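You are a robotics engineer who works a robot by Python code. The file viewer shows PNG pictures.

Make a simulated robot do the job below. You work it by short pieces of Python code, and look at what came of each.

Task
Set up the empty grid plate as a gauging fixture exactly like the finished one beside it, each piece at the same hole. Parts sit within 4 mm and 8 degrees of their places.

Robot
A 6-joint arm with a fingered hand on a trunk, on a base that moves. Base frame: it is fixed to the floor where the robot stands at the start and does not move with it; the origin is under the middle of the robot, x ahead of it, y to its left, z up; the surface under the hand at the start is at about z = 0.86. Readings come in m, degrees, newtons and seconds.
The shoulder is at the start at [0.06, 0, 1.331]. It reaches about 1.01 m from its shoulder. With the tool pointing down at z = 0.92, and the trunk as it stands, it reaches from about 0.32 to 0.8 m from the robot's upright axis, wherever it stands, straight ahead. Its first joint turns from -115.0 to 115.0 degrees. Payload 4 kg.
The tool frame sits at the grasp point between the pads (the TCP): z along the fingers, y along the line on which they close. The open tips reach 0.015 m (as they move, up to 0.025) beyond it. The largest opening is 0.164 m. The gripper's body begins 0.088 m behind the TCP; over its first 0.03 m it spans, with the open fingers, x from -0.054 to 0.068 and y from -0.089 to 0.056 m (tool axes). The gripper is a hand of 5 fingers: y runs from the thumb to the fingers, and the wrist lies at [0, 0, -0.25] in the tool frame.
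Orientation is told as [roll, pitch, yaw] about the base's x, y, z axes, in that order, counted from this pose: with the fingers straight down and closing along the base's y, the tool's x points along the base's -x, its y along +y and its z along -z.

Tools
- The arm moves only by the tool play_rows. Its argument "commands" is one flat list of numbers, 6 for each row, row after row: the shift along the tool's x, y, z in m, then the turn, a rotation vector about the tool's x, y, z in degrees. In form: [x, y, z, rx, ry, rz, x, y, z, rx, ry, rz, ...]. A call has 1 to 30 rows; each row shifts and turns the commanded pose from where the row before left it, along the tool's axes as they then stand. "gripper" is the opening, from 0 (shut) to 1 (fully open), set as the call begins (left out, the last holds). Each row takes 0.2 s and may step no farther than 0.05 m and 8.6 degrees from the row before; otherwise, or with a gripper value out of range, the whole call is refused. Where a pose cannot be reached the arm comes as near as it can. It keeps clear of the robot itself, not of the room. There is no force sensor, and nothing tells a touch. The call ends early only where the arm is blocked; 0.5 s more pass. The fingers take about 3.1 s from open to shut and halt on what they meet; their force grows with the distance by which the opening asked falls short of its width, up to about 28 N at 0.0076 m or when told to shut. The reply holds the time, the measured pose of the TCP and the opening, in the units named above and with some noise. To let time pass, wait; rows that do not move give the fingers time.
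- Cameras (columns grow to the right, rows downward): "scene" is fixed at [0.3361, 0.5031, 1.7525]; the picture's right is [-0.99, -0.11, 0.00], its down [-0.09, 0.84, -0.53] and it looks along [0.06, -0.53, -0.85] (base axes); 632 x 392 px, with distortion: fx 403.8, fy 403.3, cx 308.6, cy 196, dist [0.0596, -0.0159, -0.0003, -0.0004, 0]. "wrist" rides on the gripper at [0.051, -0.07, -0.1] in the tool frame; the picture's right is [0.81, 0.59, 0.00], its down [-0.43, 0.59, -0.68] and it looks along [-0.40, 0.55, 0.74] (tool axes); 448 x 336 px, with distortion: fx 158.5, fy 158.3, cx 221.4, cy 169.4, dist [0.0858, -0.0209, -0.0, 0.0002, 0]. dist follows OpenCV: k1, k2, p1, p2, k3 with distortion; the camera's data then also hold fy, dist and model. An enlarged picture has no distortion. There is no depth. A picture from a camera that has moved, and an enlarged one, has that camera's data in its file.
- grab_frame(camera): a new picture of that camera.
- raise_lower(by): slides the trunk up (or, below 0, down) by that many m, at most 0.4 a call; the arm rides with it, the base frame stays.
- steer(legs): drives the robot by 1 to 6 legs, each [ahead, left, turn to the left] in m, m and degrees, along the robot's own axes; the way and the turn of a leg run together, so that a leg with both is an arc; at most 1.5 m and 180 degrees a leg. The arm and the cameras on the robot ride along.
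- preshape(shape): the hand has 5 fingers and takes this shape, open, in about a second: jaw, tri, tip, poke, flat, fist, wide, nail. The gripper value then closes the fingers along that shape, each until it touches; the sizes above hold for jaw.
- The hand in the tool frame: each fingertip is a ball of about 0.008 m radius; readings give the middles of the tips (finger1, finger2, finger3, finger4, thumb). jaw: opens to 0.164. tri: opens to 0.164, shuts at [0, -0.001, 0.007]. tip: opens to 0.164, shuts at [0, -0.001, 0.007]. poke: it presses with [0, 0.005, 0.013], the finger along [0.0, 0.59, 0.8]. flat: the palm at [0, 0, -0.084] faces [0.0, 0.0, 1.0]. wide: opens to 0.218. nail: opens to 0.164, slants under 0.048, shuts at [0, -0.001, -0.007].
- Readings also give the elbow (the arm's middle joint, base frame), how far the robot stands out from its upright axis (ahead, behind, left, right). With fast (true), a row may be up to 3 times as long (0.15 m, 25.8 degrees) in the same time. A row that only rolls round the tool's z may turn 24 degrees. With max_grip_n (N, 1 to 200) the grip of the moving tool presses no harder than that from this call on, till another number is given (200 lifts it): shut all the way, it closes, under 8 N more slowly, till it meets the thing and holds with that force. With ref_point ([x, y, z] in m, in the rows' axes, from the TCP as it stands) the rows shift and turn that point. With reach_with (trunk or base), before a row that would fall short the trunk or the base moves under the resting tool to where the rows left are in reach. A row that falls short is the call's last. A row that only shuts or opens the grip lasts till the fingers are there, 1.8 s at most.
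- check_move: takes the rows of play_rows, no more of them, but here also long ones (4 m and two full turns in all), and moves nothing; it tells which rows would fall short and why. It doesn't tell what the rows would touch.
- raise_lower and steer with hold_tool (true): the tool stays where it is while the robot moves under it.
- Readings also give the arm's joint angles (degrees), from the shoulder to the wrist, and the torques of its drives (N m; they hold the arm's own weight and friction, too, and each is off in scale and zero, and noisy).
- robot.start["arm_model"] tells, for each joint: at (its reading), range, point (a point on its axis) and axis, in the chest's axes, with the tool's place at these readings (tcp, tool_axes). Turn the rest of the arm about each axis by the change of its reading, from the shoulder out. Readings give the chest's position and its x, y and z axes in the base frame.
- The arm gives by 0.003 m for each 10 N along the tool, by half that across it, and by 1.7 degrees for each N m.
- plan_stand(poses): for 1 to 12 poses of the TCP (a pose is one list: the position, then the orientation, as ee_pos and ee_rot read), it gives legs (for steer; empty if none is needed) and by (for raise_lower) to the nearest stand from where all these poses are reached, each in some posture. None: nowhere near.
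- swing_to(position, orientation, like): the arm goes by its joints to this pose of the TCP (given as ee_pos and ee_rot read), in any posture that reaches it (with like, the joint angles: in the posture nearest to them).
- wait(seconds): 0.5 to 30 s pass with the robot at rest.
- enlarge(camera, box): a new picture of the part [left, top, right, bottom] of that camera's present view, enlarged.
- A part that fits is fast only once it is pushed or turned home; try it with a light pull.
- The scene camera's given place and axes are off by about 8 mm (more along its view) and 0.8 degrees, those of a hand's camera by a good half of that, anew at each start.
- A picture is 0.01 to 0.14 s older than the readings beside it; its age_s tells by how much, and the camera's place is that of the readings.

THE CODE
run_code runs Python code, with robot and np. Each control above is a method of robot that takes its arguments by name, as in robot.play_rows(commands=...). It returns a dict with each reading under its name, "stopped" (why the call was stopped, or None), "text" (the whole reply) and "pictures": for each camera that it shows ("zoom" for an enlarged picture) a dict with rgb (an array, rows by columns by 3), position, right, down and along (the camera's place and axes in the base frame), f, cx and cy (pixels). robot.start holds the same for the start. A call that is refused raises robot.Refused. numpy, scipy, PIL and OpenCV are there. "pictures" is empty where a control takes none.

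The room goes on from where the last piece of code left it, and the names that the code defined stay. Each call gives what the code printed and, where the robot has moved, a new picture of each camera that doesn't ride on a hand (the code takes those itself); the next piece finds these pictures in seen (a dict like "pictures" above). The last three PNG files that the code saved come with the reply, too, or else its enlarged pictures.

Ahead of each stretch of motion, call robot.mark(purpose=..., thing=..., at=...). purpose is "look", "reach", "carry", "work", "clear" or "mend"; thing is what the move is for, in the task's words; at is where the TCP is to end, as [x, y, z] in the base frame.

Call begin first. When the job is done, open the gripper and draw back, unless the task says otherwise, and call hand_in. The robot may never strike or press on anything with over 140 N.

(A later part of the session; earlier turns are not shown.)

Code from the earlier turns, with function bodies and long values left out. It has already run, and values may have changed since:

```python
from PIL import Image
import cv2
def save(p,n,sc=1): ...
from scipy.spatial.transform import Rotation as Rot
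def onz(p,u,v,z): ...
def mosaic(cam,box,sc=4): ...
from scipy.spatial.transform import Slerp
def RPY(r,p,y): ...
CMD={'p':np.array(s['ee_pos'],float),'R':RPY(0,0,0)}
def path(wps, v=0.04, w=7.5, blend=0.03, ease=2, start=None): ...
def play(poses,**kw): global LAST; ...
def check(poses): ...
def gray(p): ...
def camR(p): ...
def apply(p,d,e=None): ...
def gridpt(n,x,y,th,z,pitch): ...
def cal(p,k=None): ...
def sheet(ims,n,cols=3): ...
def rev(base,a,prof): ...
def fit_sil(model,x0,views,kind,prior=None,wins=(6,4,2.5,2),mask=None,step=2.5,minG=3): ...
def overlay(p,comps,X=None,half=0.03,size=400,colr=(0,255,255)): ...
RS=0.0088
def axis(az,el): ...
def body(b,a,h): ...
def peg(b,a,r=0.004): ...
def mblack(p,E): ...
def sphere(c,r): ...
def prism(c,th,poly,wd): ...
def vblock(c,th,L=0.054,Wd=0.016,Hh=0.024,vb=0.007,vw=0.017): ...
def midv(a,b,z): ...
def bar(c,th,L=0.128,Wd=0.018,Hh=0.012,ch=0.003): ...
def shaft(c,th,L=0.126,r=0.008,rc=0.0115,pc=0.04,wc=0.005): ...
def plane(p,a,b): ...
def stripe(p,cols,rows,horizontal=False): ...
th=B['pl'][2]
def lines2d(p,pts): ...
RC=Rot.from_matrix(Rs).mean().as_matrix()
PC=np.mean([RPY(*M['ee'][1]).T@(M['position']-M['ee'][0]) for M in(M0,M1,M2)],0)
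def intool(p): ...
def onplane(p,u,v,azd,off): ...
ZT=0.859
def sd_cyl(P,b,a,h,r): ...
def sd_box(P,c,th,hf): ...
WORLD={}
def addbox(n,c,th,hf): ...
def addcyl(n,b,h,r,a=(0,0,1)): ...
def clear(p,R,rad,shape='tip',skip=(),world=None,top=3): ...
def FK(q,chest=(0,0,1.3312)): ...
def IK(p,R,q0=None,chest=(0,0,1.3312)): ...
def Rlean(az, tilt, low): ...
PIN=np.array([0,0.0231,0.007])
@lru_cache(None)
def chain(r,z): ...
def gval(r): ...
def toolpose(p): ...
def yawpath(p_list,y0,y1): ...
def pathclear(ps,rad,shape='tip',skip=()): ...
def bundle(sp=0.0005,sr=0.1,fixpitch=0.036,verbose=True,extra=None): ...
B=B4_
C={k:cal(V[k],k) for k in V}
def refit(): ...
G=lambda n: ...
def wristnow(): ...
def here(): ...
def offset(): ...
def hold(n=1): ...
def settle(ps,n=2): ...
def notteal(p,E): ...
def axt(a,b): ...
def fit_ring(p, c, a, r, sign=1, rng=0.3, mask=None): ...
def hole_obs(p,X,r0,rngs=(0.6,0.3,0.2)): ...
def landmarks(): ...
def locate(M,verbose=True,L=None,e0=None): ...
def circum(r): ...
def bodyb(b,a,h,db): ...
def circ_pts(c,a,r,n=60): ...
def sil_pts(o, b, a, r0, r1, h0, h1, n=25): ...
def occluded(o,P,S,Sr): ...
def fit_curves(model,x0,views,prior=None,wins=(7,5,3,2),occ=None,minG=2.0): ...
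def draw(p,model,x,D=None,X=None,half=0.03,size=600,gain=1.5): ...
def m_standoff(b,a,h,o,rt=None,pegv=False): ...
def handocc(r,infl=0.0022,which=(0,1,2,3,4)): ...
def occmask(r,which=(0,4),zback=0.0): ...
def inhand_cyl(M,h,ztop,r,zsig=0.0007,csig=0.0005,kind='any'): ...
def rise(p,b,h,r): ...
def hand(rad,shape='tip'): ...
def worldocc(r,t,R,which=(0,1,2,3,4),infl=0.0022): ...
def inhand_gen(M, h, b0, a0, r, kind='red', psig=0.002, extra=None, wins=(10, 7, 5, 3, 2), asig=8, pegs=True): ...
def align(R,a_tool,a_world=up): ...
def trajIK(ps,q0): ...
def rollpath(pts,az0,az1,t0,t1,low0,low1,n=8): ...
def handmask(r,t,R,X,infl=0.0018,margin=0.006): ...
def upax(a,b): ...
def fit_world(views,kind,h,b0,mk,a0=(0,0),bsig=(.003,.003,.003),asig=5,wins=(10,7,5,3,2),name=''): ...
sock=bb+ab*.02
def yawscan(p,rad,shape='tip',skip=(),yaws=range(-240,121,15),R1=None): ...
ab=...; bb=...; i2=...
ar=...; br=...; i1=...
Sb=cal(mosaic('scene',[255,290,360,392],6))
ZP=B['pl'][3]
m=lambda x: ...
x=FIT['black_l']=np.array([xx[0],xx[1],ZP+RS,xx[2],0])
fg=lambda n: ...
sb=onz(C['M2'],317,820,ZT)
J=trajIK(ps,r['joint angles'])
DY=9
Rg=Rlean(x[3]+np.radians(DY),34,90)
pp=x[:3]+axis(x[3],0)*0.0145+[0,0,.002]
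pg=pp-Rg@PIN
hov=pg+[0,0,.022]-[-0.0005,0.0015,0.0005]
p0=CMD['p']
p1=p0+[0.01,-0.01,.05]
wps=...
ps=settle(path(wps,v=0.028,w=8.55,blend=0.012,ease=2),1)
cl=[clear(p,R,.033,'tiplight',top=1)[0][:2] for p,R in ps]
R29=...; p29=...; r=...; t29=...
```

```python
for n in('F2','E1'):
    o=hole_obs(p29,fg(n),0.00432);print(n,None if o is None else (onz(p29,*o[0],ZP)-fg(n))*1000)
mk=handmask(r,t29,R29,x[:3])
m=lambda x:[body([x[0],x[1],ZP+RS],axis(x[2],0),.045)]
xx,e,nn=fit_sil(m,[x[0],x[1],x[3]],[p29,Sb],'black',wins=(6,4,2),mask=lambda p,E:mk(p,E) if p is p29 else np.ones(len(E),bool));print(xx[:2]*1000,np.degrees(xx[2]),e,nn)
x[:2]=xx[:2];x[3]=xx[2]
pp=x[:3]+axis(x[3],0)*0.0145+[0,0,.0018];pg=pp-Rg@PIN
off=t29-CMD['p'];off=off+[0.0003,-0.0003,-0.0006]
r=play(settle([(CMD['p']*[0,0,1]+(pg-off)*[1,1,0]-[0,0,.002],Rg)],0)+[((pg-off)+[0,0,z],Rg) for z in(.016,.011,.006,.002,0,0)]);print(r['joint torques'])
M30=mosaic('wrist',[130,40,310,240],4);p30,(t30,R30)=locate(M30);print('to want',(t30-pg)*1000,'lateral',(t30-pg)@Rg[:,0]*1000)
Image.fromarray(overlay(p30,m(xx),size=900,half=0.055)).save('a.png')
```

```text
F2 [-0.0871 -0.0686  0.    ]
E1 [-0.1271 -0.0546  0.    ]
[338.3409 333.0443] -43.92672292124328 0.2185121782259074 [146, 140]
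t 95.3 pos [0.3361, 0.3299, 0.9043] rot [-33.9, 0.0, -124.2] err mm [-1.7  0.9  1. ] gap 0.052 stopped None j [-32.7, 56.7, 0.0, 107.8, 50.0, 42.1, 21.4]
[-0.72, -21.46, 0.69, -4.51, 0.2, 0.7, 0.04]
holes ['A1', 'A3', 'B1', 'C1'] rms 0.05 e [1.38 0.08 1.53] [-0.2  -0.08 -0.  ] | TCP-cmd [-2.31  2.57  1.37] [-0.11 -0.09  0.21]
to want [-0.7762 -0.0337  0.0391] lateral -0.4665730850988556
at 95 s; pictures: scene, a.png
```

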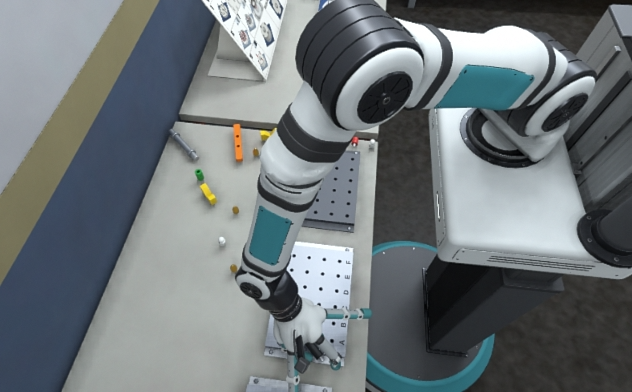

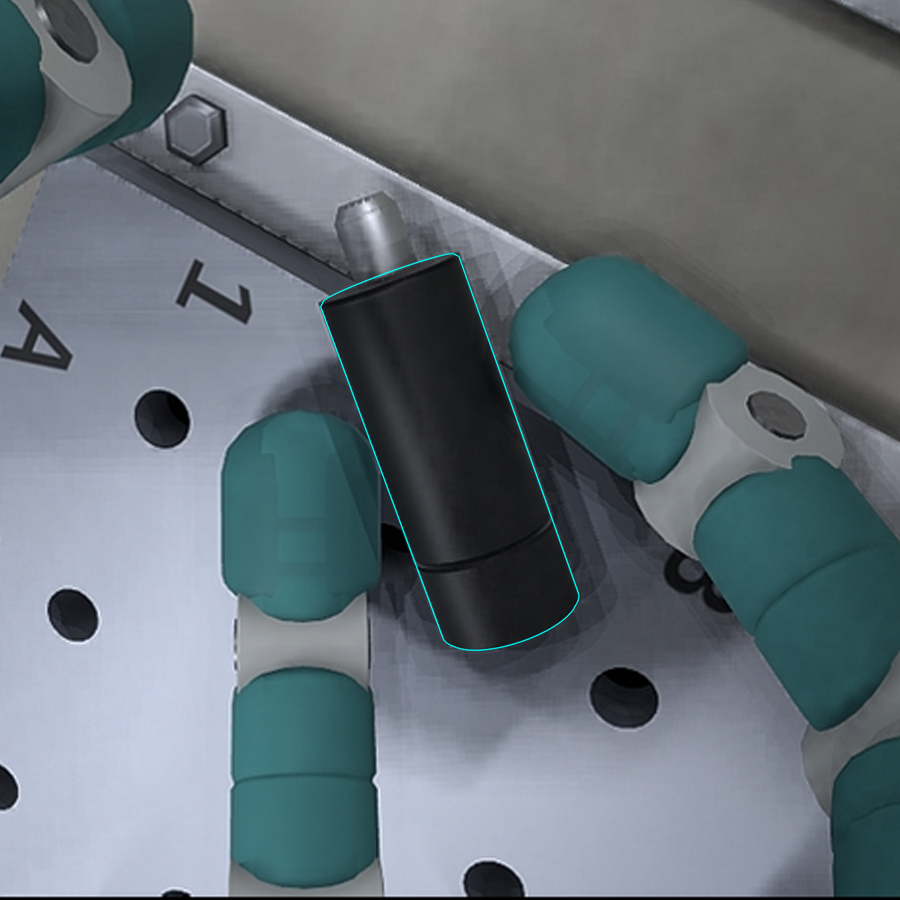

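```python
p0=CMD['p'].copy()
r=play([(p0+[0.0006,0,-z],CMD['R']) for z in(.0005,.0015,.002,.002,.002)],gripper=gval(0.018),max_grip_n=7);print(r['fingertips'])
M31=mosaic('wrist',[130,40,310,240],4);p31,(t31,R31)=locate(M31)
F=np.array(r['fingertips']);a0=R31.T@axis(x[3],0);b0=(F[1]+F[2])/2-a0*.0145
(b31,a31),i31=inhand_gen(M31,.045,b0,a0,r,kind='black',psig=0.001)
sheet([i31],'a.png',1)
```

```text
t 101.3 pos [0.3373, 0.3298, 0.9018] rot [-33.9, 0.0, -124.3] err mm [-1.1  0.8  0.5] gap 0.0344 stopped None j [-32.4, 57.1, 0.0, 107.3, 49.7, 42.2, 21.4]
[[0.0989, -0.0324, 0.0005], [0.0148, 0.016, 0.0051], [-0.015, 0.0167, 0.0048], [-0.0999, -0.0326, -0.0001], [-0.0008, -0.0197, 0.0042]]
holes ['A1', 'A3', 'B1', 'C1'] rms 0.04 e [ 1.15 -0.03 -0.67] [-0.06 -0.04  0.01] | TCP-cmd [-0.13  1.57  1.17] [-0.11 -0.1   0.19]
base [3.53 0.38 8.92] axis [-0.1722  0.8228 -0.5416] angle to tool z 56.6 pinch at 15.9 off [-0.9  2.9  4.6] bias -0.77 0.48 [98]
at 102 s; pictures: scene, a.png
```

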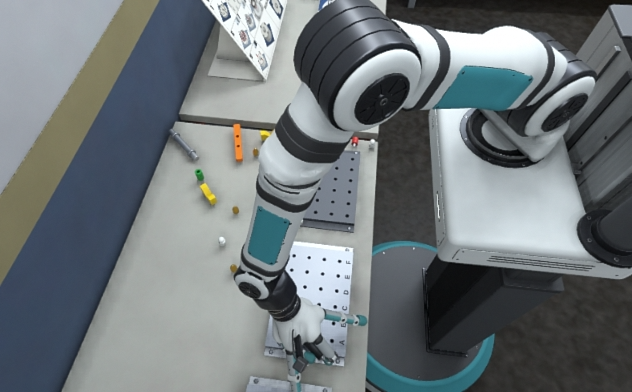

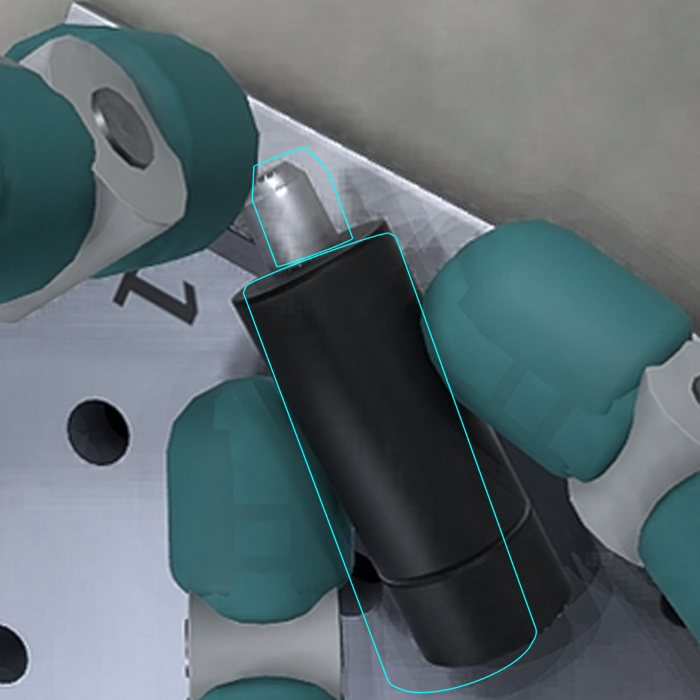

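```python
WORLD.pop('black_l',None)
robot.mark(purpose='mend',thing='black standoff',at=[float(v) for v in G('B4')+[0.01,-0.01,.07]])
r=play(path([(CMD['p']+[0,0,.045],CMD['R'])],v=0.012,ease=2));print(r['fingertips'])
M32=mosaic('wrist',[170,110,330,240],5)
F=np.array(r['fingertips']);a0=np.array([0,.82,-.57]);b0=(F[1]+F[2])/2-a0*.0145+[0,.001,.002]
(b32,a32),i32=inhand_gen(M32,.045,b0,a0,r,kind='black',psig=0.001,wins=(14,10,7,5,3,2))
sheet([i32],'a.png',1)
```

```text
t 103.2 pos [0.3365, 0.3305, 0.9477] rot [-33.9, 0.0, -124.3] err mm [-1.9  1.5  1.4] gap 0.0344 stopped None j [-32.6, 50.2, 0.0, 111.0, 47.3, 44.2, 25.0]
[[0.0989, -0.0324, 0.0005], [0.0148, 0.016, 0.0051], [-0.015, 0.0167, 0.0048], [-0.0999, -0.0326, -0.0001], [-0.0008, -0.0197, 0.0042]]
base [ 0.38  3.7  13.55] axis [-0.067   0.8914 -0.4482] angle to tool z 63.3 pinch at 15.2 off [ 0.5 -0.9 -1.8] bias 0.07 0.15 [213]
at 104 s; pictures: scene, a.png
```

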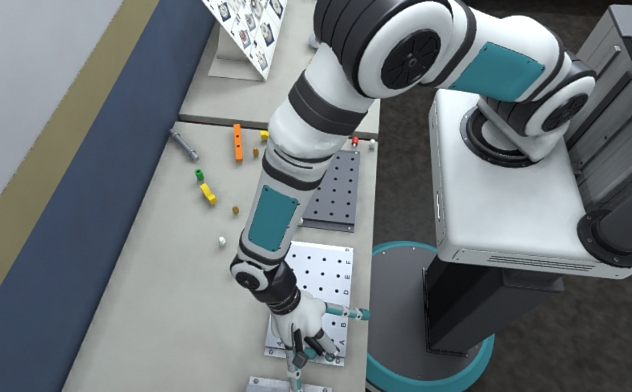

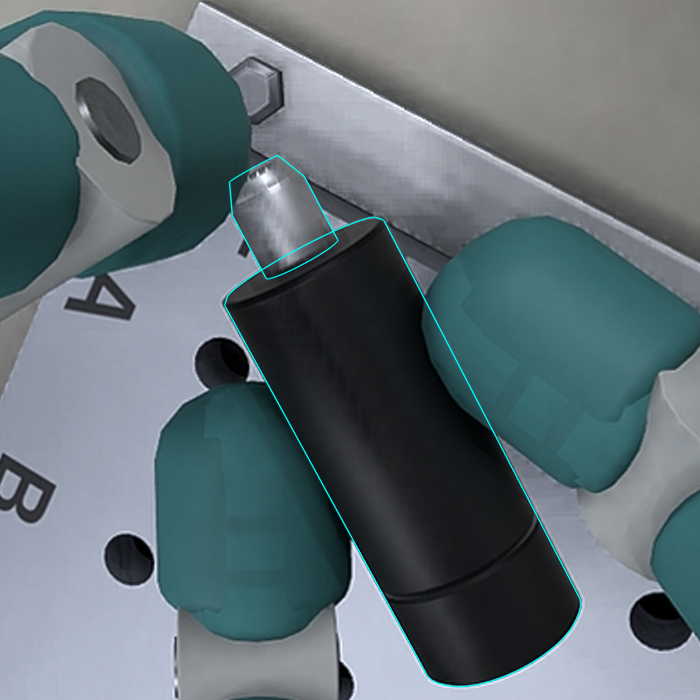

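```python
bt,at=b32,a32;tipt=bt-at*.01
for azd in(-140,-120,-100,-80,-70,-60,-50,-40,-30):
    R=align(Rlean(np.radians(azd),63,-90),at);p=sock-[0,0,.01]-R@tipt
    print(azd,IK(p,R,[-10,60,0,100,50,60,-160])[:2],[c[:3] for c in clear(p,R,[0,.022,.022,0,.019],skip=['B4'],top=2)],clear(p-R[:,1]*.004,R,.035,skip=['B4'],top=2))
```

```text
-140 (array([ -32. ,   65.9,    0. ,  138. ,  174.6,   87.1, -186.7]), -14.7) [(20.6, 'brass4', 'f4'), (24.0, 'plate', 'f1')] [(13.0, 'plate', 'th'), (17.9, 'brass4', 'f4')]
-120 (array([ -13.2,   64. ,    0. ,  134.1,  139.6,   76.7, -197.2]), -25.2) [(19.8, 'brass4', 'f4'), (24.0, 'plate', 'f1')] [(13.0, 'plate', 'th'), (16.0, 'brass4', 'f4')]
-100 (array([  -4.7,   62.4,    0. ,  125.1,  109.9,   65.7, -192.1]), -20.1) [(24.0, 'plate', 'f1'), (34.0, 'pflange', 'f1')] [(13.0, 'plate', 'th'), (23.0, 'pflange', 'th')]
-80 (array([  -3.3,   63.3,    0. ,  112.8,   83.3,   63.8, -179.9]), -7.9) [(24.0, 'plate', 'f1'), (34.0, 'pflange', 'f1')] [(13.0, 'plate', 'th'), (23.0, 'pflange', 'th')]
-70 (array([  -4.3,   64.7,    0. ,  106. ,   71.9,   66. , -174.3]), -2.3) [(24.0, 'plate', 'f1'), (25.7, 'brass4', 'th')] [(13.0, 'plate', 'th'), (13.5, 'brass4', 'th')]
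-60 (array([  -5.9,   66.6,    0. ,   98.8,   62. ,   69.6, -169.8]), 2.2) [(21.1, 'brass4', 'th'), (22.2, 'green2', 'cam')] [(6.6, 'brass4', 'th'), (13.6, 'plate', 'th')]
-50 (array([  -8. ,   68.9,    0. ,   91.4,   53.5,   74.3, -166.7]), 5.3) [(6.5, 'green2', 'cam'), (21.6, 'brass4', 'th')] [(2.9, 'green2', 'cam'), (7.8, 'brass4', 'th')]
-40 (array([ -10.5,   71.6,    0. ,   83.9,   46.1,   79.6, -164.7]), 1.4) [(7.6, 'green2', 'cam'), (24.0, 'plate', 'f1')] [(4.6, 'green2', 'cam'), (16.7, 'brass4', 'th')]
-30 (array([ -13.2,   74.4,    0. ,   76.4,   39.5,   85.2, -164. ]), -4.2) [(24.0, 'brass3', 'cam'), (24.0, 'plate', 'f1')] [(19.6, 'plate', 'th'), (20.9, 'brass3', 'cam')]
at 104 s; pictures: none, as the robot has not moved
```

```python
Rp=align(Rlean(np.radians(-55),63,-90),at);hov=sock+[0,0,.007]-Rp@tipt-[-0.0005,0.0015,0.0003]
p0=CMD['p']
wps=rollpath([p0,p0+[0.01,-0.01,.07],(0.40,0.28,1.07),hov+[0,0,.07]],np.degrees(x[3])+DY,-55,34,63,90,270,n=10)[:-1]+[(hov+[0,0,.06],Rp),(hov,Rp)]
wps=[(p0+[0,0,.04],CMD['R'])]+wps
ps=path(wps,v=0.03,w=8.5,blend=0.012,ease=2)
print(len(ps));check(ps+[(hov-[0,0,.018],Rp)]);cl=[clear(p,R,.021,'tip',top=1)[0] for p,R in ps];print(sorted(cl)[:4]);J=trajIK(ps,r['joint angles']);print(J[::3],J[:,-1].min())
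print(clear(hov-[0,0,.018],Rp,.022),clear(hov-[0,0,.018],Rp,.035))
```

```text
26
every row is in reach
fingertips at the last pose, as now bent (base frame): [[0.359, 0.18, 0.907], [0.411, 0.247, 0.954], [0.435, 0.264, 0.956], [0.522, 0.293, 0.92], [0.434, 0.243, 0.924]]
[(1.2, 'B4', 'th'), (3.8, 'B4', 'th'), (20.6, 'B4', 'th'), (22.8, 'B4', 'f4')]
[[ -32.3   49.6    0.   110.7   46.5   45.1   25.9   35.9]
 [ -30.6   48.3    0.   111.4   48.    47.6   10.3   33.4]
 [ -27.8   46.2    0.   112.4   49.9   52.2  -17.3   28.8]
 [ -24.2   44.4    0.   112.6   50.9   57.4  -44.1   23.6]
 [ -19.8   44.     0.   111.3   51.2   62.7  -70.9   18.3]
 [ -15.7   44.1    0.   109.6   51.7   68.   -97.2   13. ]
 [ -11.6   48.4    0.   106.7   53.1   71.3 -125.7    9.7]
 [  -7.9   54.3    0.   103.6   55.5   73.4 -155.     7.6]
 [  -6.7   63.8    0.    97.9   57.1   72.6 -167.1    4.9]] 4.5
[(1.7, 'B4', 'th'), (11.0, 'green2', 'cam'), (16.6, 'brass4', 'th')] [(7.5, 'B4', 'th'), (8.2, 'brass4', 'th'), (11.0, 'green2', 'cam')]
at 106 s; pictures: scene
```

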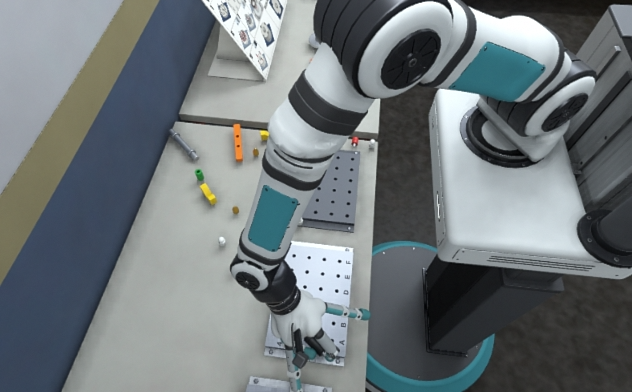

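```python
hov=hov+[0,0,.009]
wps=wps[:-2]+[(hov+[0,0,.052],Rp),(hov,Rp)]
ps=settle(path(wps,v=0.028,w=8.5,blend=0.012,ease=2),1);print(len(ps))
r=play(ps);print(r['fingertips'])
M33=mosaic('wrist',[130,20,340,240],4);p33,(t33,R33)=locate(M33)
S33=cal(mosaic('scene',[245,270,320,335],6))
b0=t33+R33@bt
br,ar,i1=fit_world([p33,S33],'black',.045,b0,handmask(r,t33,R33,b0+[0,0,.02]),name='black');print('pred',b0*1000)
bb,ab,i2=fit_world([p33,S33],'red',.02,G('B4')+[0,0,.045],handmask(r,t33,R33,sock),bsig=(.001,.001,.0002),wins=(5,3,2),name='red top');sock=bb+ab*.02
print('peg tip - socket',(br-ar*.01-sock)*1000)
sheet(i1+i2,'a.png',2);save(M33,'b.png')
```

```text
27
t 113.2 pos [0.4321, 0.2484, 0.9694] rot [63.3, -3.9, 35.3] err mm [0.3 2.6 0.6] gap 0.034 stopped None j [-6.9, 63.3, 0.0, 98.6, 57.2, 72.4, -167.5]
[[0.0989, -0.0324, 0.0005], [0.0148, 0.016, 0.0051], [-0.0151, 0.0158, 0.0042], [-0.0999, -0.0326, -0.0001], [-0.0008, -0.0197, 0.0042]]
no holes
Traceback (most recent call last):
  File "code73", line 6, in <module>
    M33=mosaic('wrist',[130,20,340,240],4);p33,(t33,R33)=locate(M33)
                                               ^^^^^^^^^
TypeError: cannot unpack non-iterable NoneType object
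at 114 s; pictures: scene, 422_zoom.png, 423_zoom.png, 424_zoom.png
```

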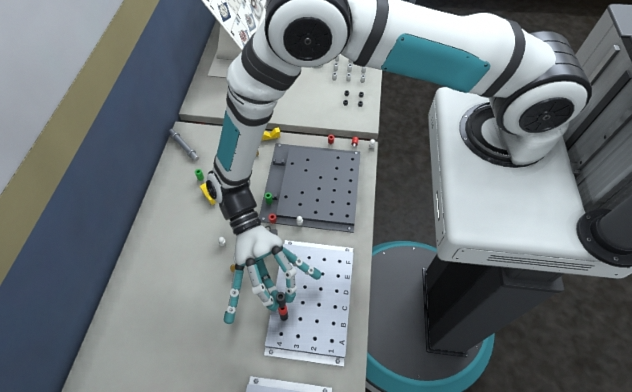

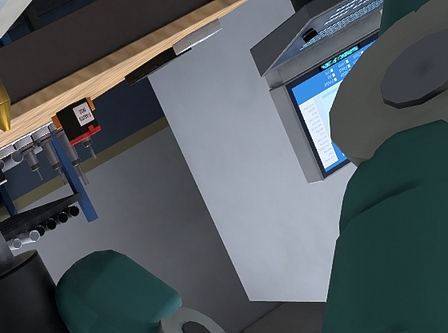

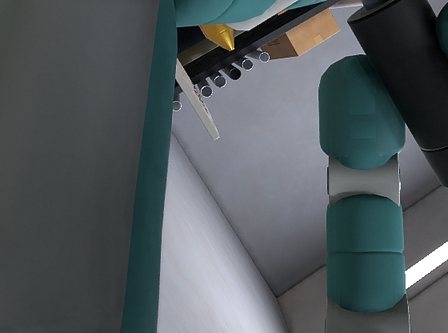

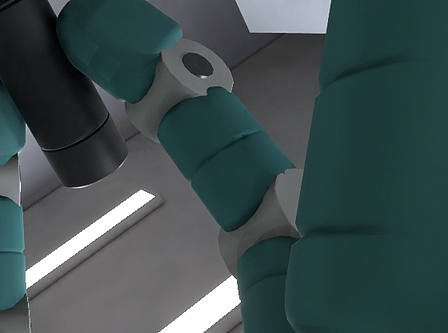

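```python
_locate=locate
def locate(M,verbose=True,L=None):
    L=L or landmarks();gray(M);best=None
    Rc=CMD['R']@RC;p_=CMD['p']+[-0.0005,0.0015,0.0005]+CMD['R']@PC
    ec=np.r_[p_-M['position'],Rot.from_matrix(Rc@camR(M).T).as_rotvec()]
    for e0 in [ec*0.6,np.zeros(6),ec]+[ec*0.6+np.r_[d,0,0,0]*0.001 for d in([0,0,1],[0,0,-1],[1.5,0,0],[-1.5,0,0],[0,1.5,0],[0,-1.5,0],[0,0,2],[0,0,-2])]:
        p=apply(M,B['dw'],e0);k=sum(hole_obs(p,X,r0) is not None for X,r0 in L.values() if (X-p['position'])@p['along']>0.03)
        if best is None or k>best[0]: best=(k,e0)
        if k>=4: break
    if best[0]==0:
        p=apply(M,B['dw'],ec*0.6);pt=intool(M);R=camR(p)@camR(pt).T;print('no holes; from readings');return p,(p['position']-R@pt['position'],R)
    return _locate(M,verbose,L,best[1])
p33,(t33,R33)=locate(M33)
S33=cal(mosaic('scene',[245,270,320,335],6))
b0=t33+R33@bt
br,ar,i1=fit_world([p33,S33],'black',.045,b0,handmask(r,t33,R33,b0+[0,0,.02]),name='black');print('pred',b0*1000)
bb,ab,i2=fit_world([p33,S33],'red',.02,G('B4')+[0,0,.045],handmask(r,t33,R33,sock),bsig=(.001,.001,.0002),wins=(5,3,2),name='red top');sock=bb+ab*.02
print('peg tip - socket',(br-ar*.01-sock)*1000)
sheet(i1+i2,'a.png',2);save(M33,'b.png')
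```

```text
holes ['A1', 'A2', 'A3', 'B3'] rms 0.07 e [ 0.56 -1.99 -1.69] [0.04 0.09 0.02] | TCP-cmd [0.01 1.09 0.1 ] [ 0.   -0.08  0.25]
black base [424.09 257.17 965.47] tilt [-0.84  0.54] bias -0.07 0.25 [122, 64]
pred [423.7472 257.9868 966.0451]
red top base [423.47 258.66 920.27] tilt [ 0.06 -0.28] bias 0.03 0.21 [116, 68]
peg tip - socket [ 0.7496 -1.4837 15.2044]
at 116 s; pictures: a.png, b.png
```

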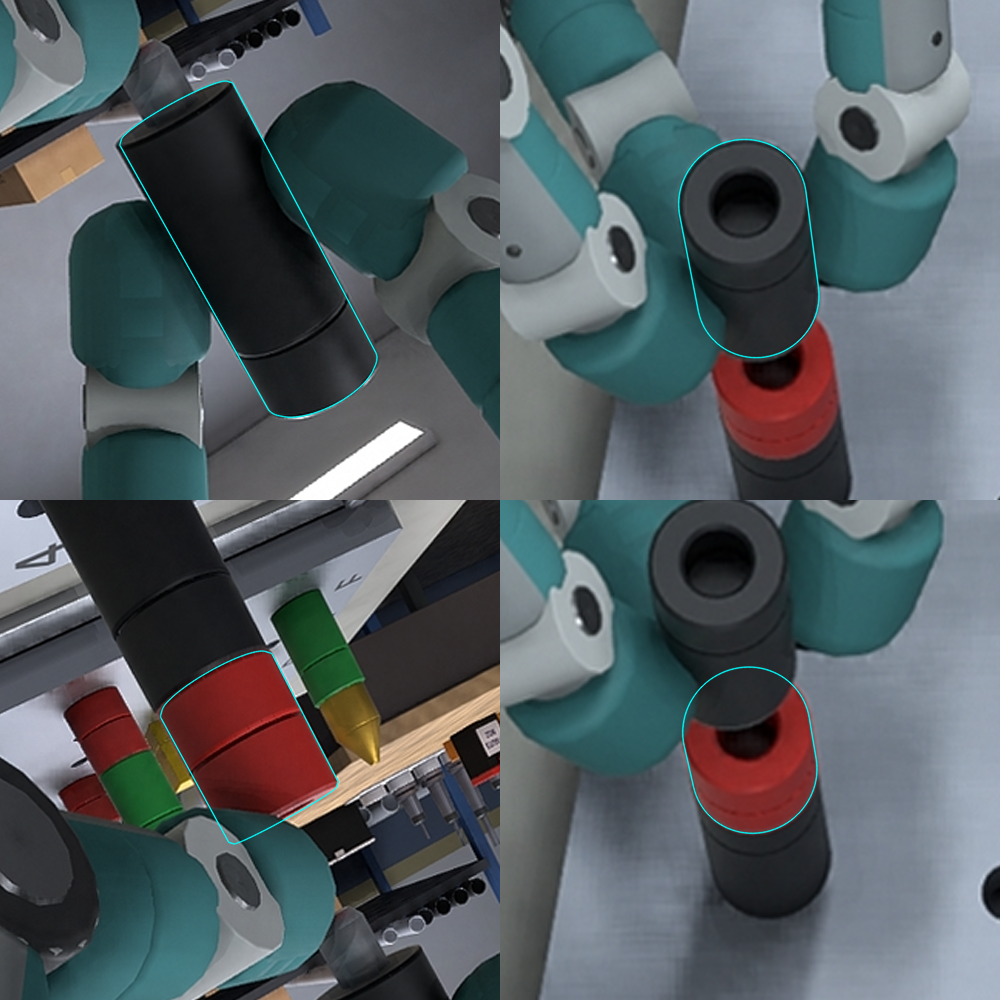

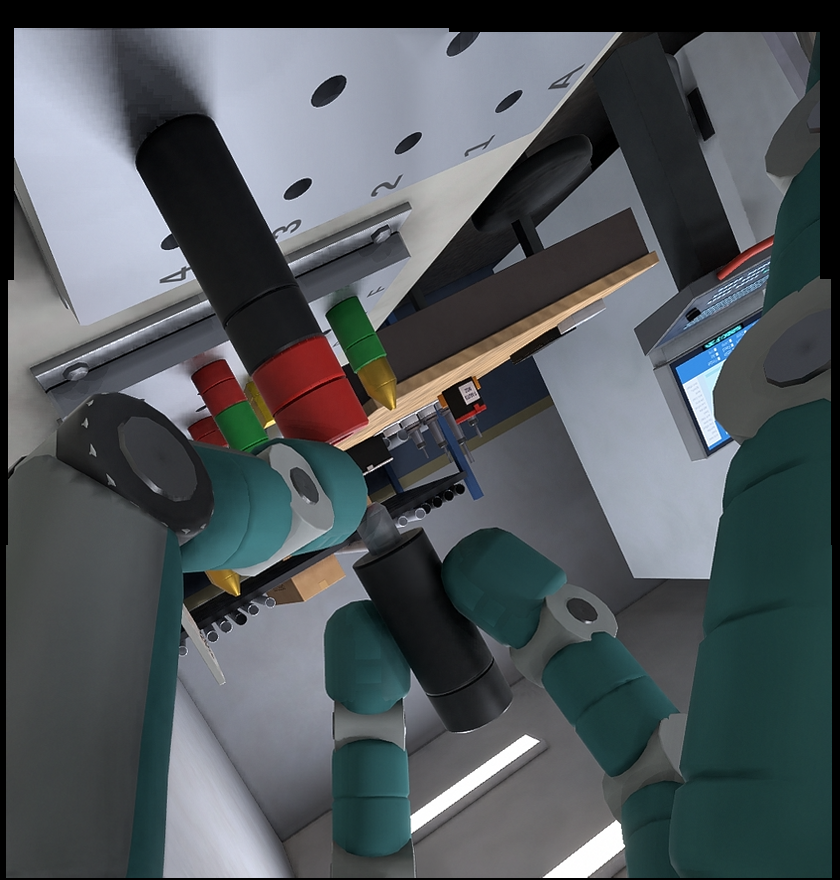

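```python
def meas_tilted(kind,h,b0,r,sbox,wins=(6,4,2)):
    M=mosaic('wrist',[130,20,340,240],4);p,(t,R)=locate(M);S=cal(mosaic('scene',sbox,6))
    b,a,im=fit_world([p,S],kind,h,b0,handmask(r,t,R,b0+[0,0,h/2]),name=kind,wins=wins);return b,a,im,(p,S,t,R)
d=br-ar*.01-sock
p0=CMD['p']-[d[0]-0.0003,d[1]-0.0003,0]
r=play([(p0-[0,0,z],CMD['R']) for z in(.003,.007,.011,d[2]-.0025,d[2]-.0025)]);print(r['fingertips'])
br,ar,i1,_=meas_tilted('black',.045,sock+[0,0,.0125],r,[245,270,320,335]);d=br-ar*.01-sock;print('peg tip - socket',d*1000)
if np.hypot(*d[:2])<0.0018:
    robot.mark(purpose='mend',thing='black standoff',at=[float(v) for v in CMD['p']-[0,0,.013]])
    p0=CMD['p']-[d[0],d[1],0];H_=d[2]+.01
    r=play([(p0-[0,0,z],CMD['R']) for z in(0.001,0.004,0.007,0.010,H_+.0005,H_+.0005)]);print(r['fingertips'],r['joint torques'])
    b2,a2,i2,_=meas_tilted('black',.045,sock,r,[245,270,320,335]);print('base - socket',(b2-sock)*1000)
    sheet(i1+i2,'a.png',2)
else: sheet(i1,'a.png',2)
```

```text
t 118.7 pos [0.4301, 0.2493, 0.9567] rot [63.2, -3.9, 35.2] err mm [-1.3  1.8  0.6] gap 0.0339 stopped None j [-7.0, 65.0, 0.0, 97.6, 57.5, 71.8, -168.1]
[[0.0989, -0.0324, 0.0005], [0.0148, 0.016, 0.0051], [-0.0151, 0.0158, 0.0042], [-0.0999, -0.0326, -0.0001], [-0.0005, -0.0184, 0.0028]]
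holes ['A3', 'B2', 'B3', 'C4'] rms 0.14 e [ 1.63 -2.76 -0.77] [-0.03  0.25 -0.12] | TCP-cmd [-0.56  0.22  0.19] [-0.17  0.03  0.22]
black base [422.89 258.18 952.87] tilt [-0.71  0.63] bias -0.06 0.29 [117, 63]
peg tip - socket [-0.4768 -0.4909  2.6051]
t 121.2 pos [0.431, 0.2488, 0.946] rot [63.3, -3.9, 35.2] err mm [-0.9  0.8  3. ] gap 0.0335 stopped None j [-7.0, 66.9, 0.0, 96.0, 57.6, 71.7, -168.4]
[[0.0989, -0.0324, 0.0005], [0.0148, 0.016, 0.0051], [-0.0151, 0.0158, 0.0042], [-0.0999, -0.0326, -0.0001], [0.0002, -0.0135, 0.0004]] [-0.67, -21.27, 0.2, -3.89, 0.02, 0.25, -0.03]
holes ['B1', 'B2', 'B3', 'C3', 'C4'] rms 0.05 e [ 0.86 -2.4  -0.85] [ 0.16  0.15 -0.05] | TCP-cmd [-0.59 -0.28  1.3 ] [ 0.03 -0.05  0.2 ]
black base [423.45 258.17 940.75] tilt [-0.25 -0.21] bias -0.06 0.2 [91, 61]
base - socket [-0.0345 -0.3936  0.4774]
at 122 s; pictures: scene, a.png
```

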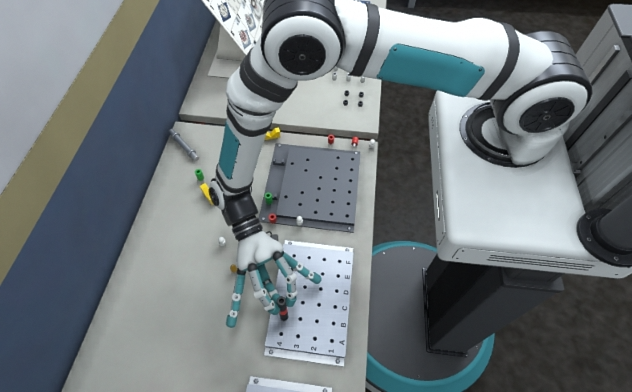

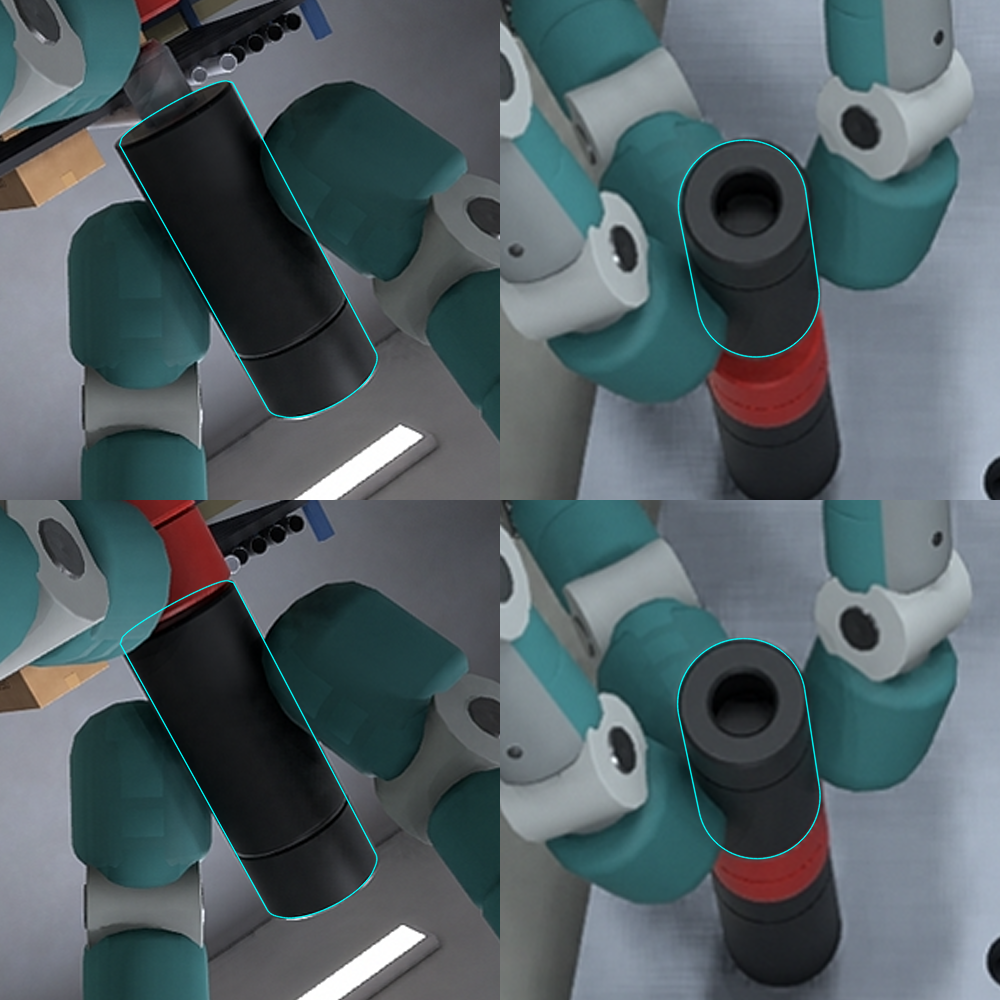

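```python
robot.mark(purpose='clear',thing='black standoff',at=[float(v) for v in CMD['p']+[0.02,-0.025,.06]])
p0=CMD['p']-CMD['R'][:,1]*0.0015
r=play([(p0,CMD['R'])]*3,gripper=gval(0.0305));print(r['fingertips'])
b2,a2,i2,_=meas_tilted('black',.045,sock,r,[245,270,320,335],wins=(12,8,5,3,2));print('base - socket',(b2-sock)*1000)
sheet(i2,'a.png',2)
```

```text
t 123.4 pos [0.4311, 0.2484, 0.9417] rot [63.3, -3.7, 35.3] err mm [-1.2  0.9  0.1] gap 0.0474 stopped None j [-6.9, 67.3, 0.0, 95.8, 57.6, 71.6, -168.5]
[[0.1124, -0.0361, -0.0096], [0.0187, 0.025, 0.0066], [-0.018, 0.0247, 0.0065], [-0.1058, -0.0341, -0.0048], [-0.0002, -0.0386, 0.0088]]
holes ['B3', 'C3', 'C4'] rms 0.05 e [ 1.47 -0.5  -2.57] [-0.06  0.31 -0.  ] | TCP-cmd [-1.08  0.53 -0.91] [-0.13  0.17  0.3 ]
black base [422.92 259.4  940.04] tilt [ 4.61 -3.83] bias -0.84 0.3 [114, 41]
base - socket [-0.5694  0.8386 -0.2252]
at 124 s; pictures: scene, a.png
```

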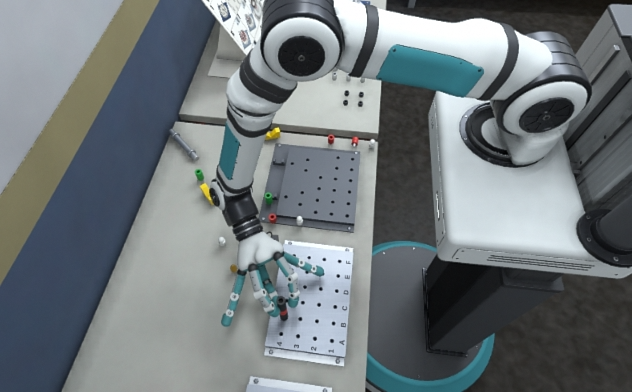

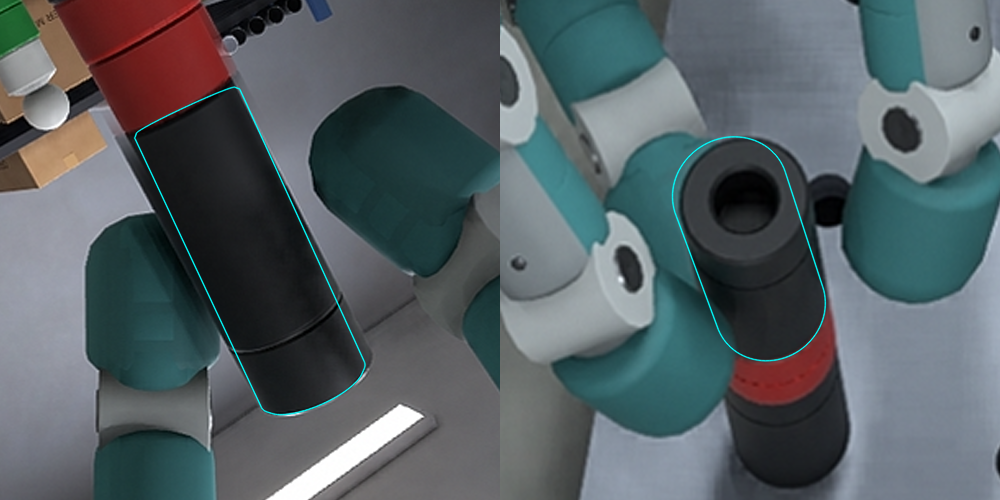

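```python
addcyl('B4',G('B4')+[-.0004,0,0],.11,RS)
Rg=RPY(0,0,15);gp=sock+[0,0,.033+.007]-Rg@np.array([0,.0013,0])-[0,0.0018,0]
lean=-CMD['R'][:,2]*[1,1,0];lean/=np.linalg.norm(lean)
p0=CMD['p']
mid=Slerp([0,1],Rot.from_matrix([CMD['R'],Rg]))
wps=[(p0+[0,0,.008],CMD['R']),(p0+lean*.016+[0,0,.04],CMD['R']),(p0+lean*.022+[0,0,.07],mid([.3]).as_matrix()[0]),(gp+[0,0,.045],Rg)]
ps=hold(1)+path(wps,v=0.02,w=8.3,blend=0.006)
print(len(ps));check(ps);print([clear(p+[-.001,.0005,-.001],R,.036,'tiplight',top=1)[0][:2] for p,R in ps]);J=trajIK(ps,r['joint angles']);print(J[:,-1].min())
r=play(ps,gripper=gval(0.036))
robot.mark(purpose='reach',thing='black standoff',at=[float(v) for v in gp])
M34=mosaic('wrist',[130,40,320,220],4);p34,(t34,R34)=locate(M34);save(M34,'a.png',1.3)
```

```text
14
every row is in reach
fingertips at the last pose, as now bent (base frame): [[0.323, 0.191, 1.037], [0.398, 0.275, 1.019], [0.433, 0.285, 1.019], [0.536, 0.251, 1.033], [0.431, 0.224, 1.018]]
[(3.7, 'B4'), (3.6, 'B4'), (2.7, 'B4'), (9.8, 'B4'), (19.2, 'B4'), (26.6, 'B4'), (33.3, 'B4'), (32.5, 'B4'), (31.5, 'B4'), (31.0, 'B4'), (31.1, 'B4'), (31.7, 'B4'), (31.8, 'B4'), (32.0, 'B4')]
4.0
t 127.3 pos [0.4236, 0.256, 1.0256] rot [0.1, 0.0, 15.3] err mm [-0.2  0.5  0.3] gap 0.0548 stopped None j [-35.1, 30.9, 0.0, 120.6, 0.3, 28.3, -70.6]
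holes ['A1', 'A2', 'A3', 'B1', 'B2', 'B3', 'C2', 'C3', 'C4'] rms 0.07 e [ 0.14 -0.64  1.5 ] [-0.05 -0.04  0.02] | TCP-cmd [-1.49  1.16  0.8 ] [0.21 0.01 0.35]
at 127 s; pictures: scene, a.png
```

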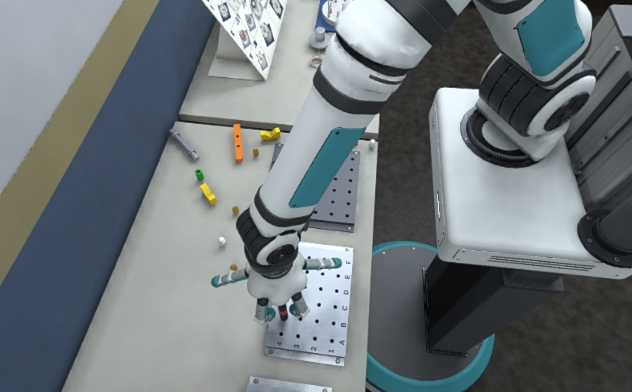

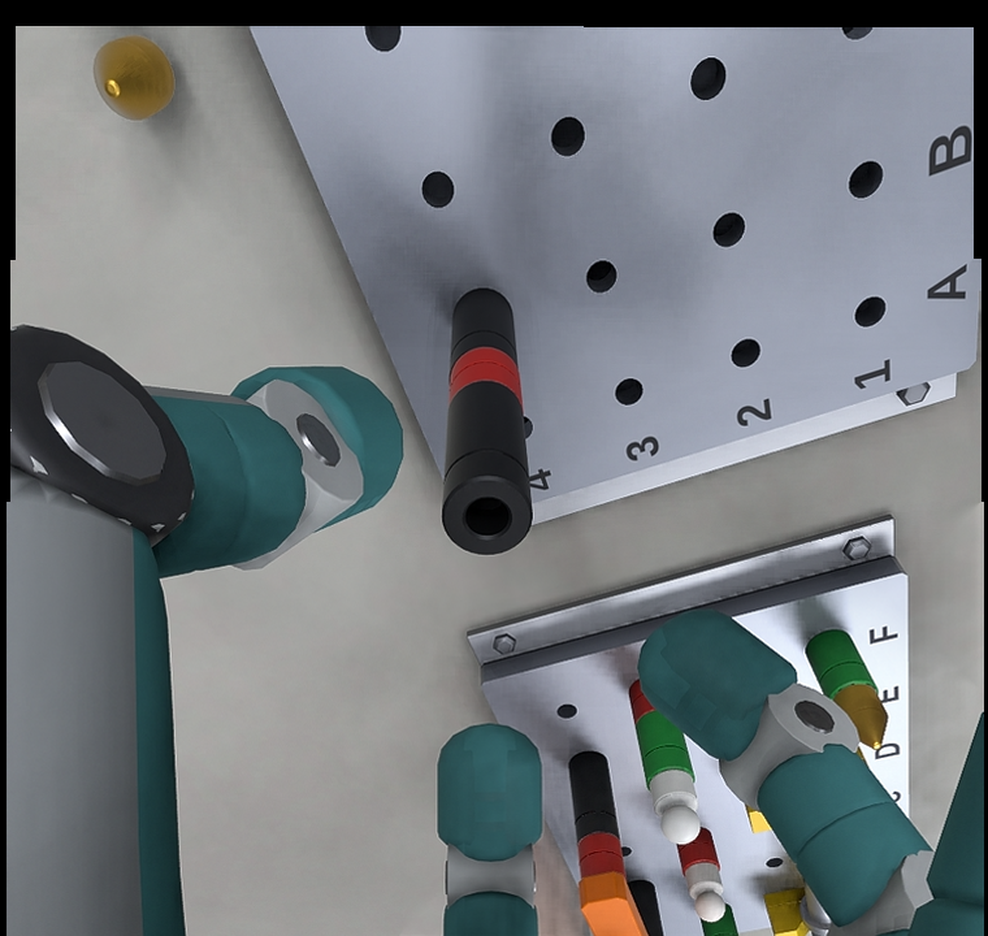

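```python
GC=np.array([-0.0002,0.0013,0.007])   # where a held piece's axis meets the fingertips
def model_piece(kind,b,a,db=0.):
    if kind in('red','green','black'): return [bodyb(b,a,{'red':.02,'green':.03,'black':.045}[kind],db)]
    if kind=='brass': return [rev(b,a,[(0,.0072+db),(.0005,.00775+db),(.0105,.00775+db),(.023,.0014+db),(.024,.0005+db)])]
    if kind=='white': return [rev(b,a,[(0,.0072+db),(.0005,.00775+db),(.0105,.00775+db)]),sphere(b+a*.0192,.0068+db)]
HT={'red':.02,'green':.03,'black':.045,'brass':.024,'white':.026}
def see_piece(kind,b0,r,box=(150,60,300,210),M=None,loc=None,tilt=0.3,zs=0.0002,wins=(10,7,5,3,2),feat_='any'):
    M=M or mosaic('wrist',list(box),4);p,(t,R)=loc or locate(M)
    mk=handmask(r,t,R,b0+[0,0,HT[kind]/2])
    m=lambda x:model_piece(kind,x[:3],upax(x[3],x[4]),x[5])
    k=kind if kind in('red','green','brass') else feat_
    x,e,nn=fit_sil(m,[*b0,0,0,0],[p],k,mask=mk,wins=wins,step=2,prior=lambda x:np.r_[(x[:3]-b0)/np.array([.003,.003,zs]),x[3:5]/np.radians(tilt),x[5]/0.0002],minG=1.5)
    print(kind,'seen at',((x[:3]-b0)*1000).round(2),'tilt',np.degrees(x[3:5]).round(2),'bias',round(x[5]*1000,2),round(e,2),nn)
    return x[:3],upax(x[3],x[4]),(p,t,R),overlay(p,m(x),size=500,half=0.03)
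b,a,_,i0=see_piece('black',sock,r,M=M34,loc=(p34,(t34,R34)),tilt=1)
gp=b+a*.033-Rg@GC;off=t34-CMD['p']
r=play(settle(path([(gp-off,Rg)],v=0.015,ease=1),1),gripper=gval(0.024))
b,a,(p,t,R),i1=see_piece('black',b,r,tilt=1)
e=b+a*.033-(t+R@GC);print('to centre',e*1000)
sheet([i0,i1],'a.png',2)
if np.hypot(*e[:2])<0.003:
    r=play([(CMD['p']+e*[1,1,0],CMD['R'])]*5,gripper=0,max_grip_n=7);print(r['fingertips'])
    M35=mosaic('wrist',[170,90,290,200],4);(pt_,at_),i2=inhand_cyl(M35,.045,(R.T@(b+a*.045-t))[2],r);sheet([i2],'b.png',1)
```

```text
black seen at [-0.03 -0.17 -0.  ] tilt [ 0.  -0.1] bias 0.09 0.01 [163]
t 129.0 pos [0.4242, 0.2563, 0.9791] rot [0.2, 0.1, 15.3] err mm [-0.9  0.4 -0.4] gap 0.0308 stopped None j [-35.0, 37.7, 0.0, 118.9, 0.6, 23.3, -70.8]
holes ['A2', 'A3', 'B2', 'B3', 'C3', 'C4'] rms 0.03 e [0.66 0.54 0.74] [ 0.08 -0.05  0.04] | TCP-cmd [-1.72  1.28  0.25] [0.05 0.14 0.32]
black seen at [0.12 0.21 0.01] tilt [-0.02 -0.17] bias 0.11 0.04 [194]
to centre [0.373  0.0406 0.5557]
t 131.1 pos [0.4244, 0.2563, 0.9794] rot [0.2, 0.1, 15.3] err mm [-1.1  0.4 -0.1] gap 0.0132 stopped None j [-35.0, 37.7, 0.0, 118.9, 0.6, 23.3, -70.9]
[[0.0928, -0.0301, 0.0035], [0.0077, 0.011, 0.007], [-0.0095, 0.0126, 0.007], [-0.0983, -0.0318, 0.0002], [-0.0002, -0.0143, 0.0055]]
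circ [-1.98  0.14 14.55] top [-2.33  1.08 -5.68] tilt [-0.78  2.18] bias 0.03 at tips [-2.16  0.6   7.  ] peg tip [-1.59 -1.01 49.27] 0.27 [150]
at 131 s; pictures: scene, a.png, b.png
```

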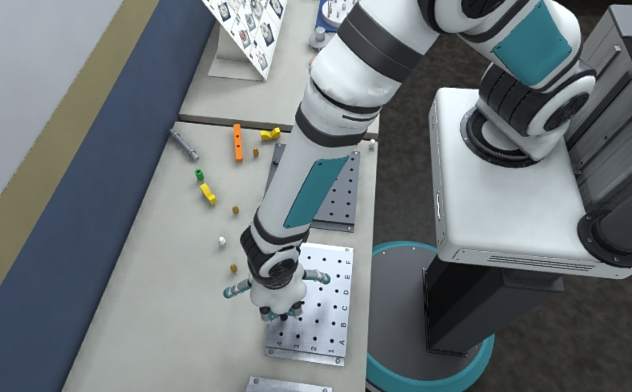

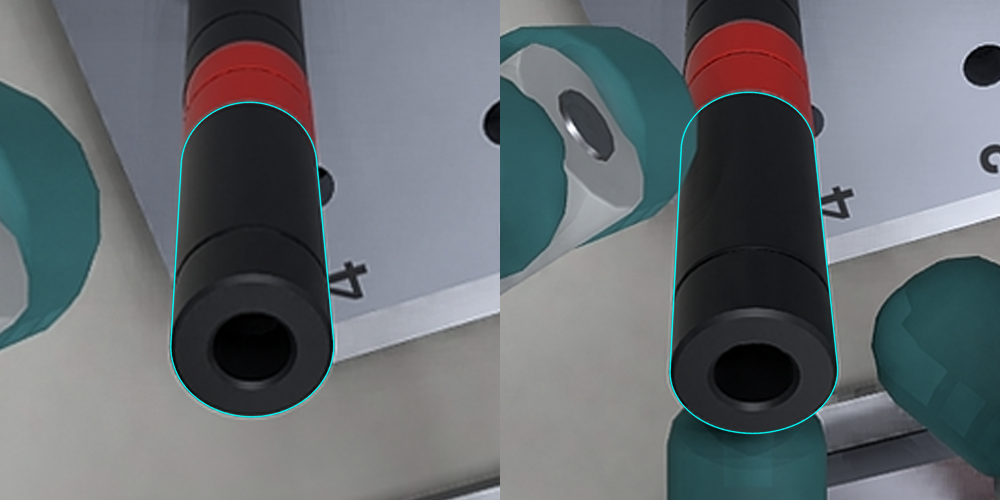

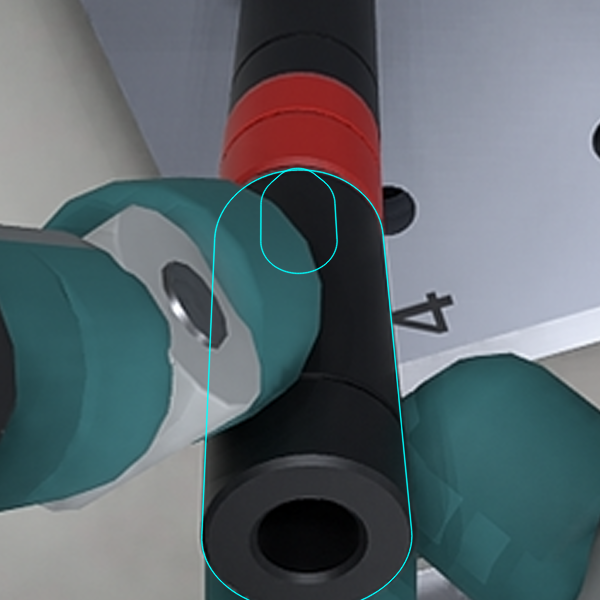

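```python
robot.mark(purpose='carry',thing='black standoff',at=[float(v) for v in G('E4')+[0,0,.04]])
sh=CMD['R']@np.array([0.0016,0.0015,0]);p0=CMD['p']+sh
r=play([(p0+[0,0,z],CMD['R']) for z in(0,.002,.006,.011,.016,.02)],max_grip_n=12);print(r['fingertips'])
M36=mosaic('wrist',[150,60,300,210],4);p36,(t36,R36)=locate(M36)
(pt_,at_),i2=inhand_cyl(M36,.045,-0.0055,r)
b,a,_,i1=see_piece('red',G('B4')+[0,0,.045],r,M=M36,loc=(p36,(t36,R36)),tilt=1,zs=0.003)
sheet([cv2.resize(i2,(500,500)),i1],'a.png',2)
```

```text
t 132.7 pos [0.421, 0.2565, 0.9995] rot [0.2, 0.1, 15.3] err mm [-2.5 -0.4  0. ] gap 0.0132 stopped None j [-35.2, 34.6, 0.0, 119.9, 0.5, 25.4, -70.5]
[[0.0886, -0.0286, 0.005], [0.0077, 0.011, 0.007], [-0.0088, 0.012, 0.0057], [-0.0892, -0.0288, 0.0044], [-0.0002, -0.0143, 0.0055]]
holes ['A2', 'A3', 'B2', 'B3', 'C3', 'C4'] rms 0.05 e [0.03 0.57 0.28] [ 0.06 -0.01 -0.04] | TCP-cmd [-2.2   0.72  0.61] [0.21 0.15 0.31]
circ [-1.25 -0.09 14.25] top [-1.89  0.35 -6.96] tilt [-0.71  1.94] bias 0.01 at tips [-1.71 -0.13  7.  ] peg tip [-1.21 -1.52 48.01] 0.21 [158]
red seen at [-0.23 -0.98  0.29] tilt [-0.04  0.08] bias 0.08 0.03 [98]
at 133 s; pictures: scene, a.png
```

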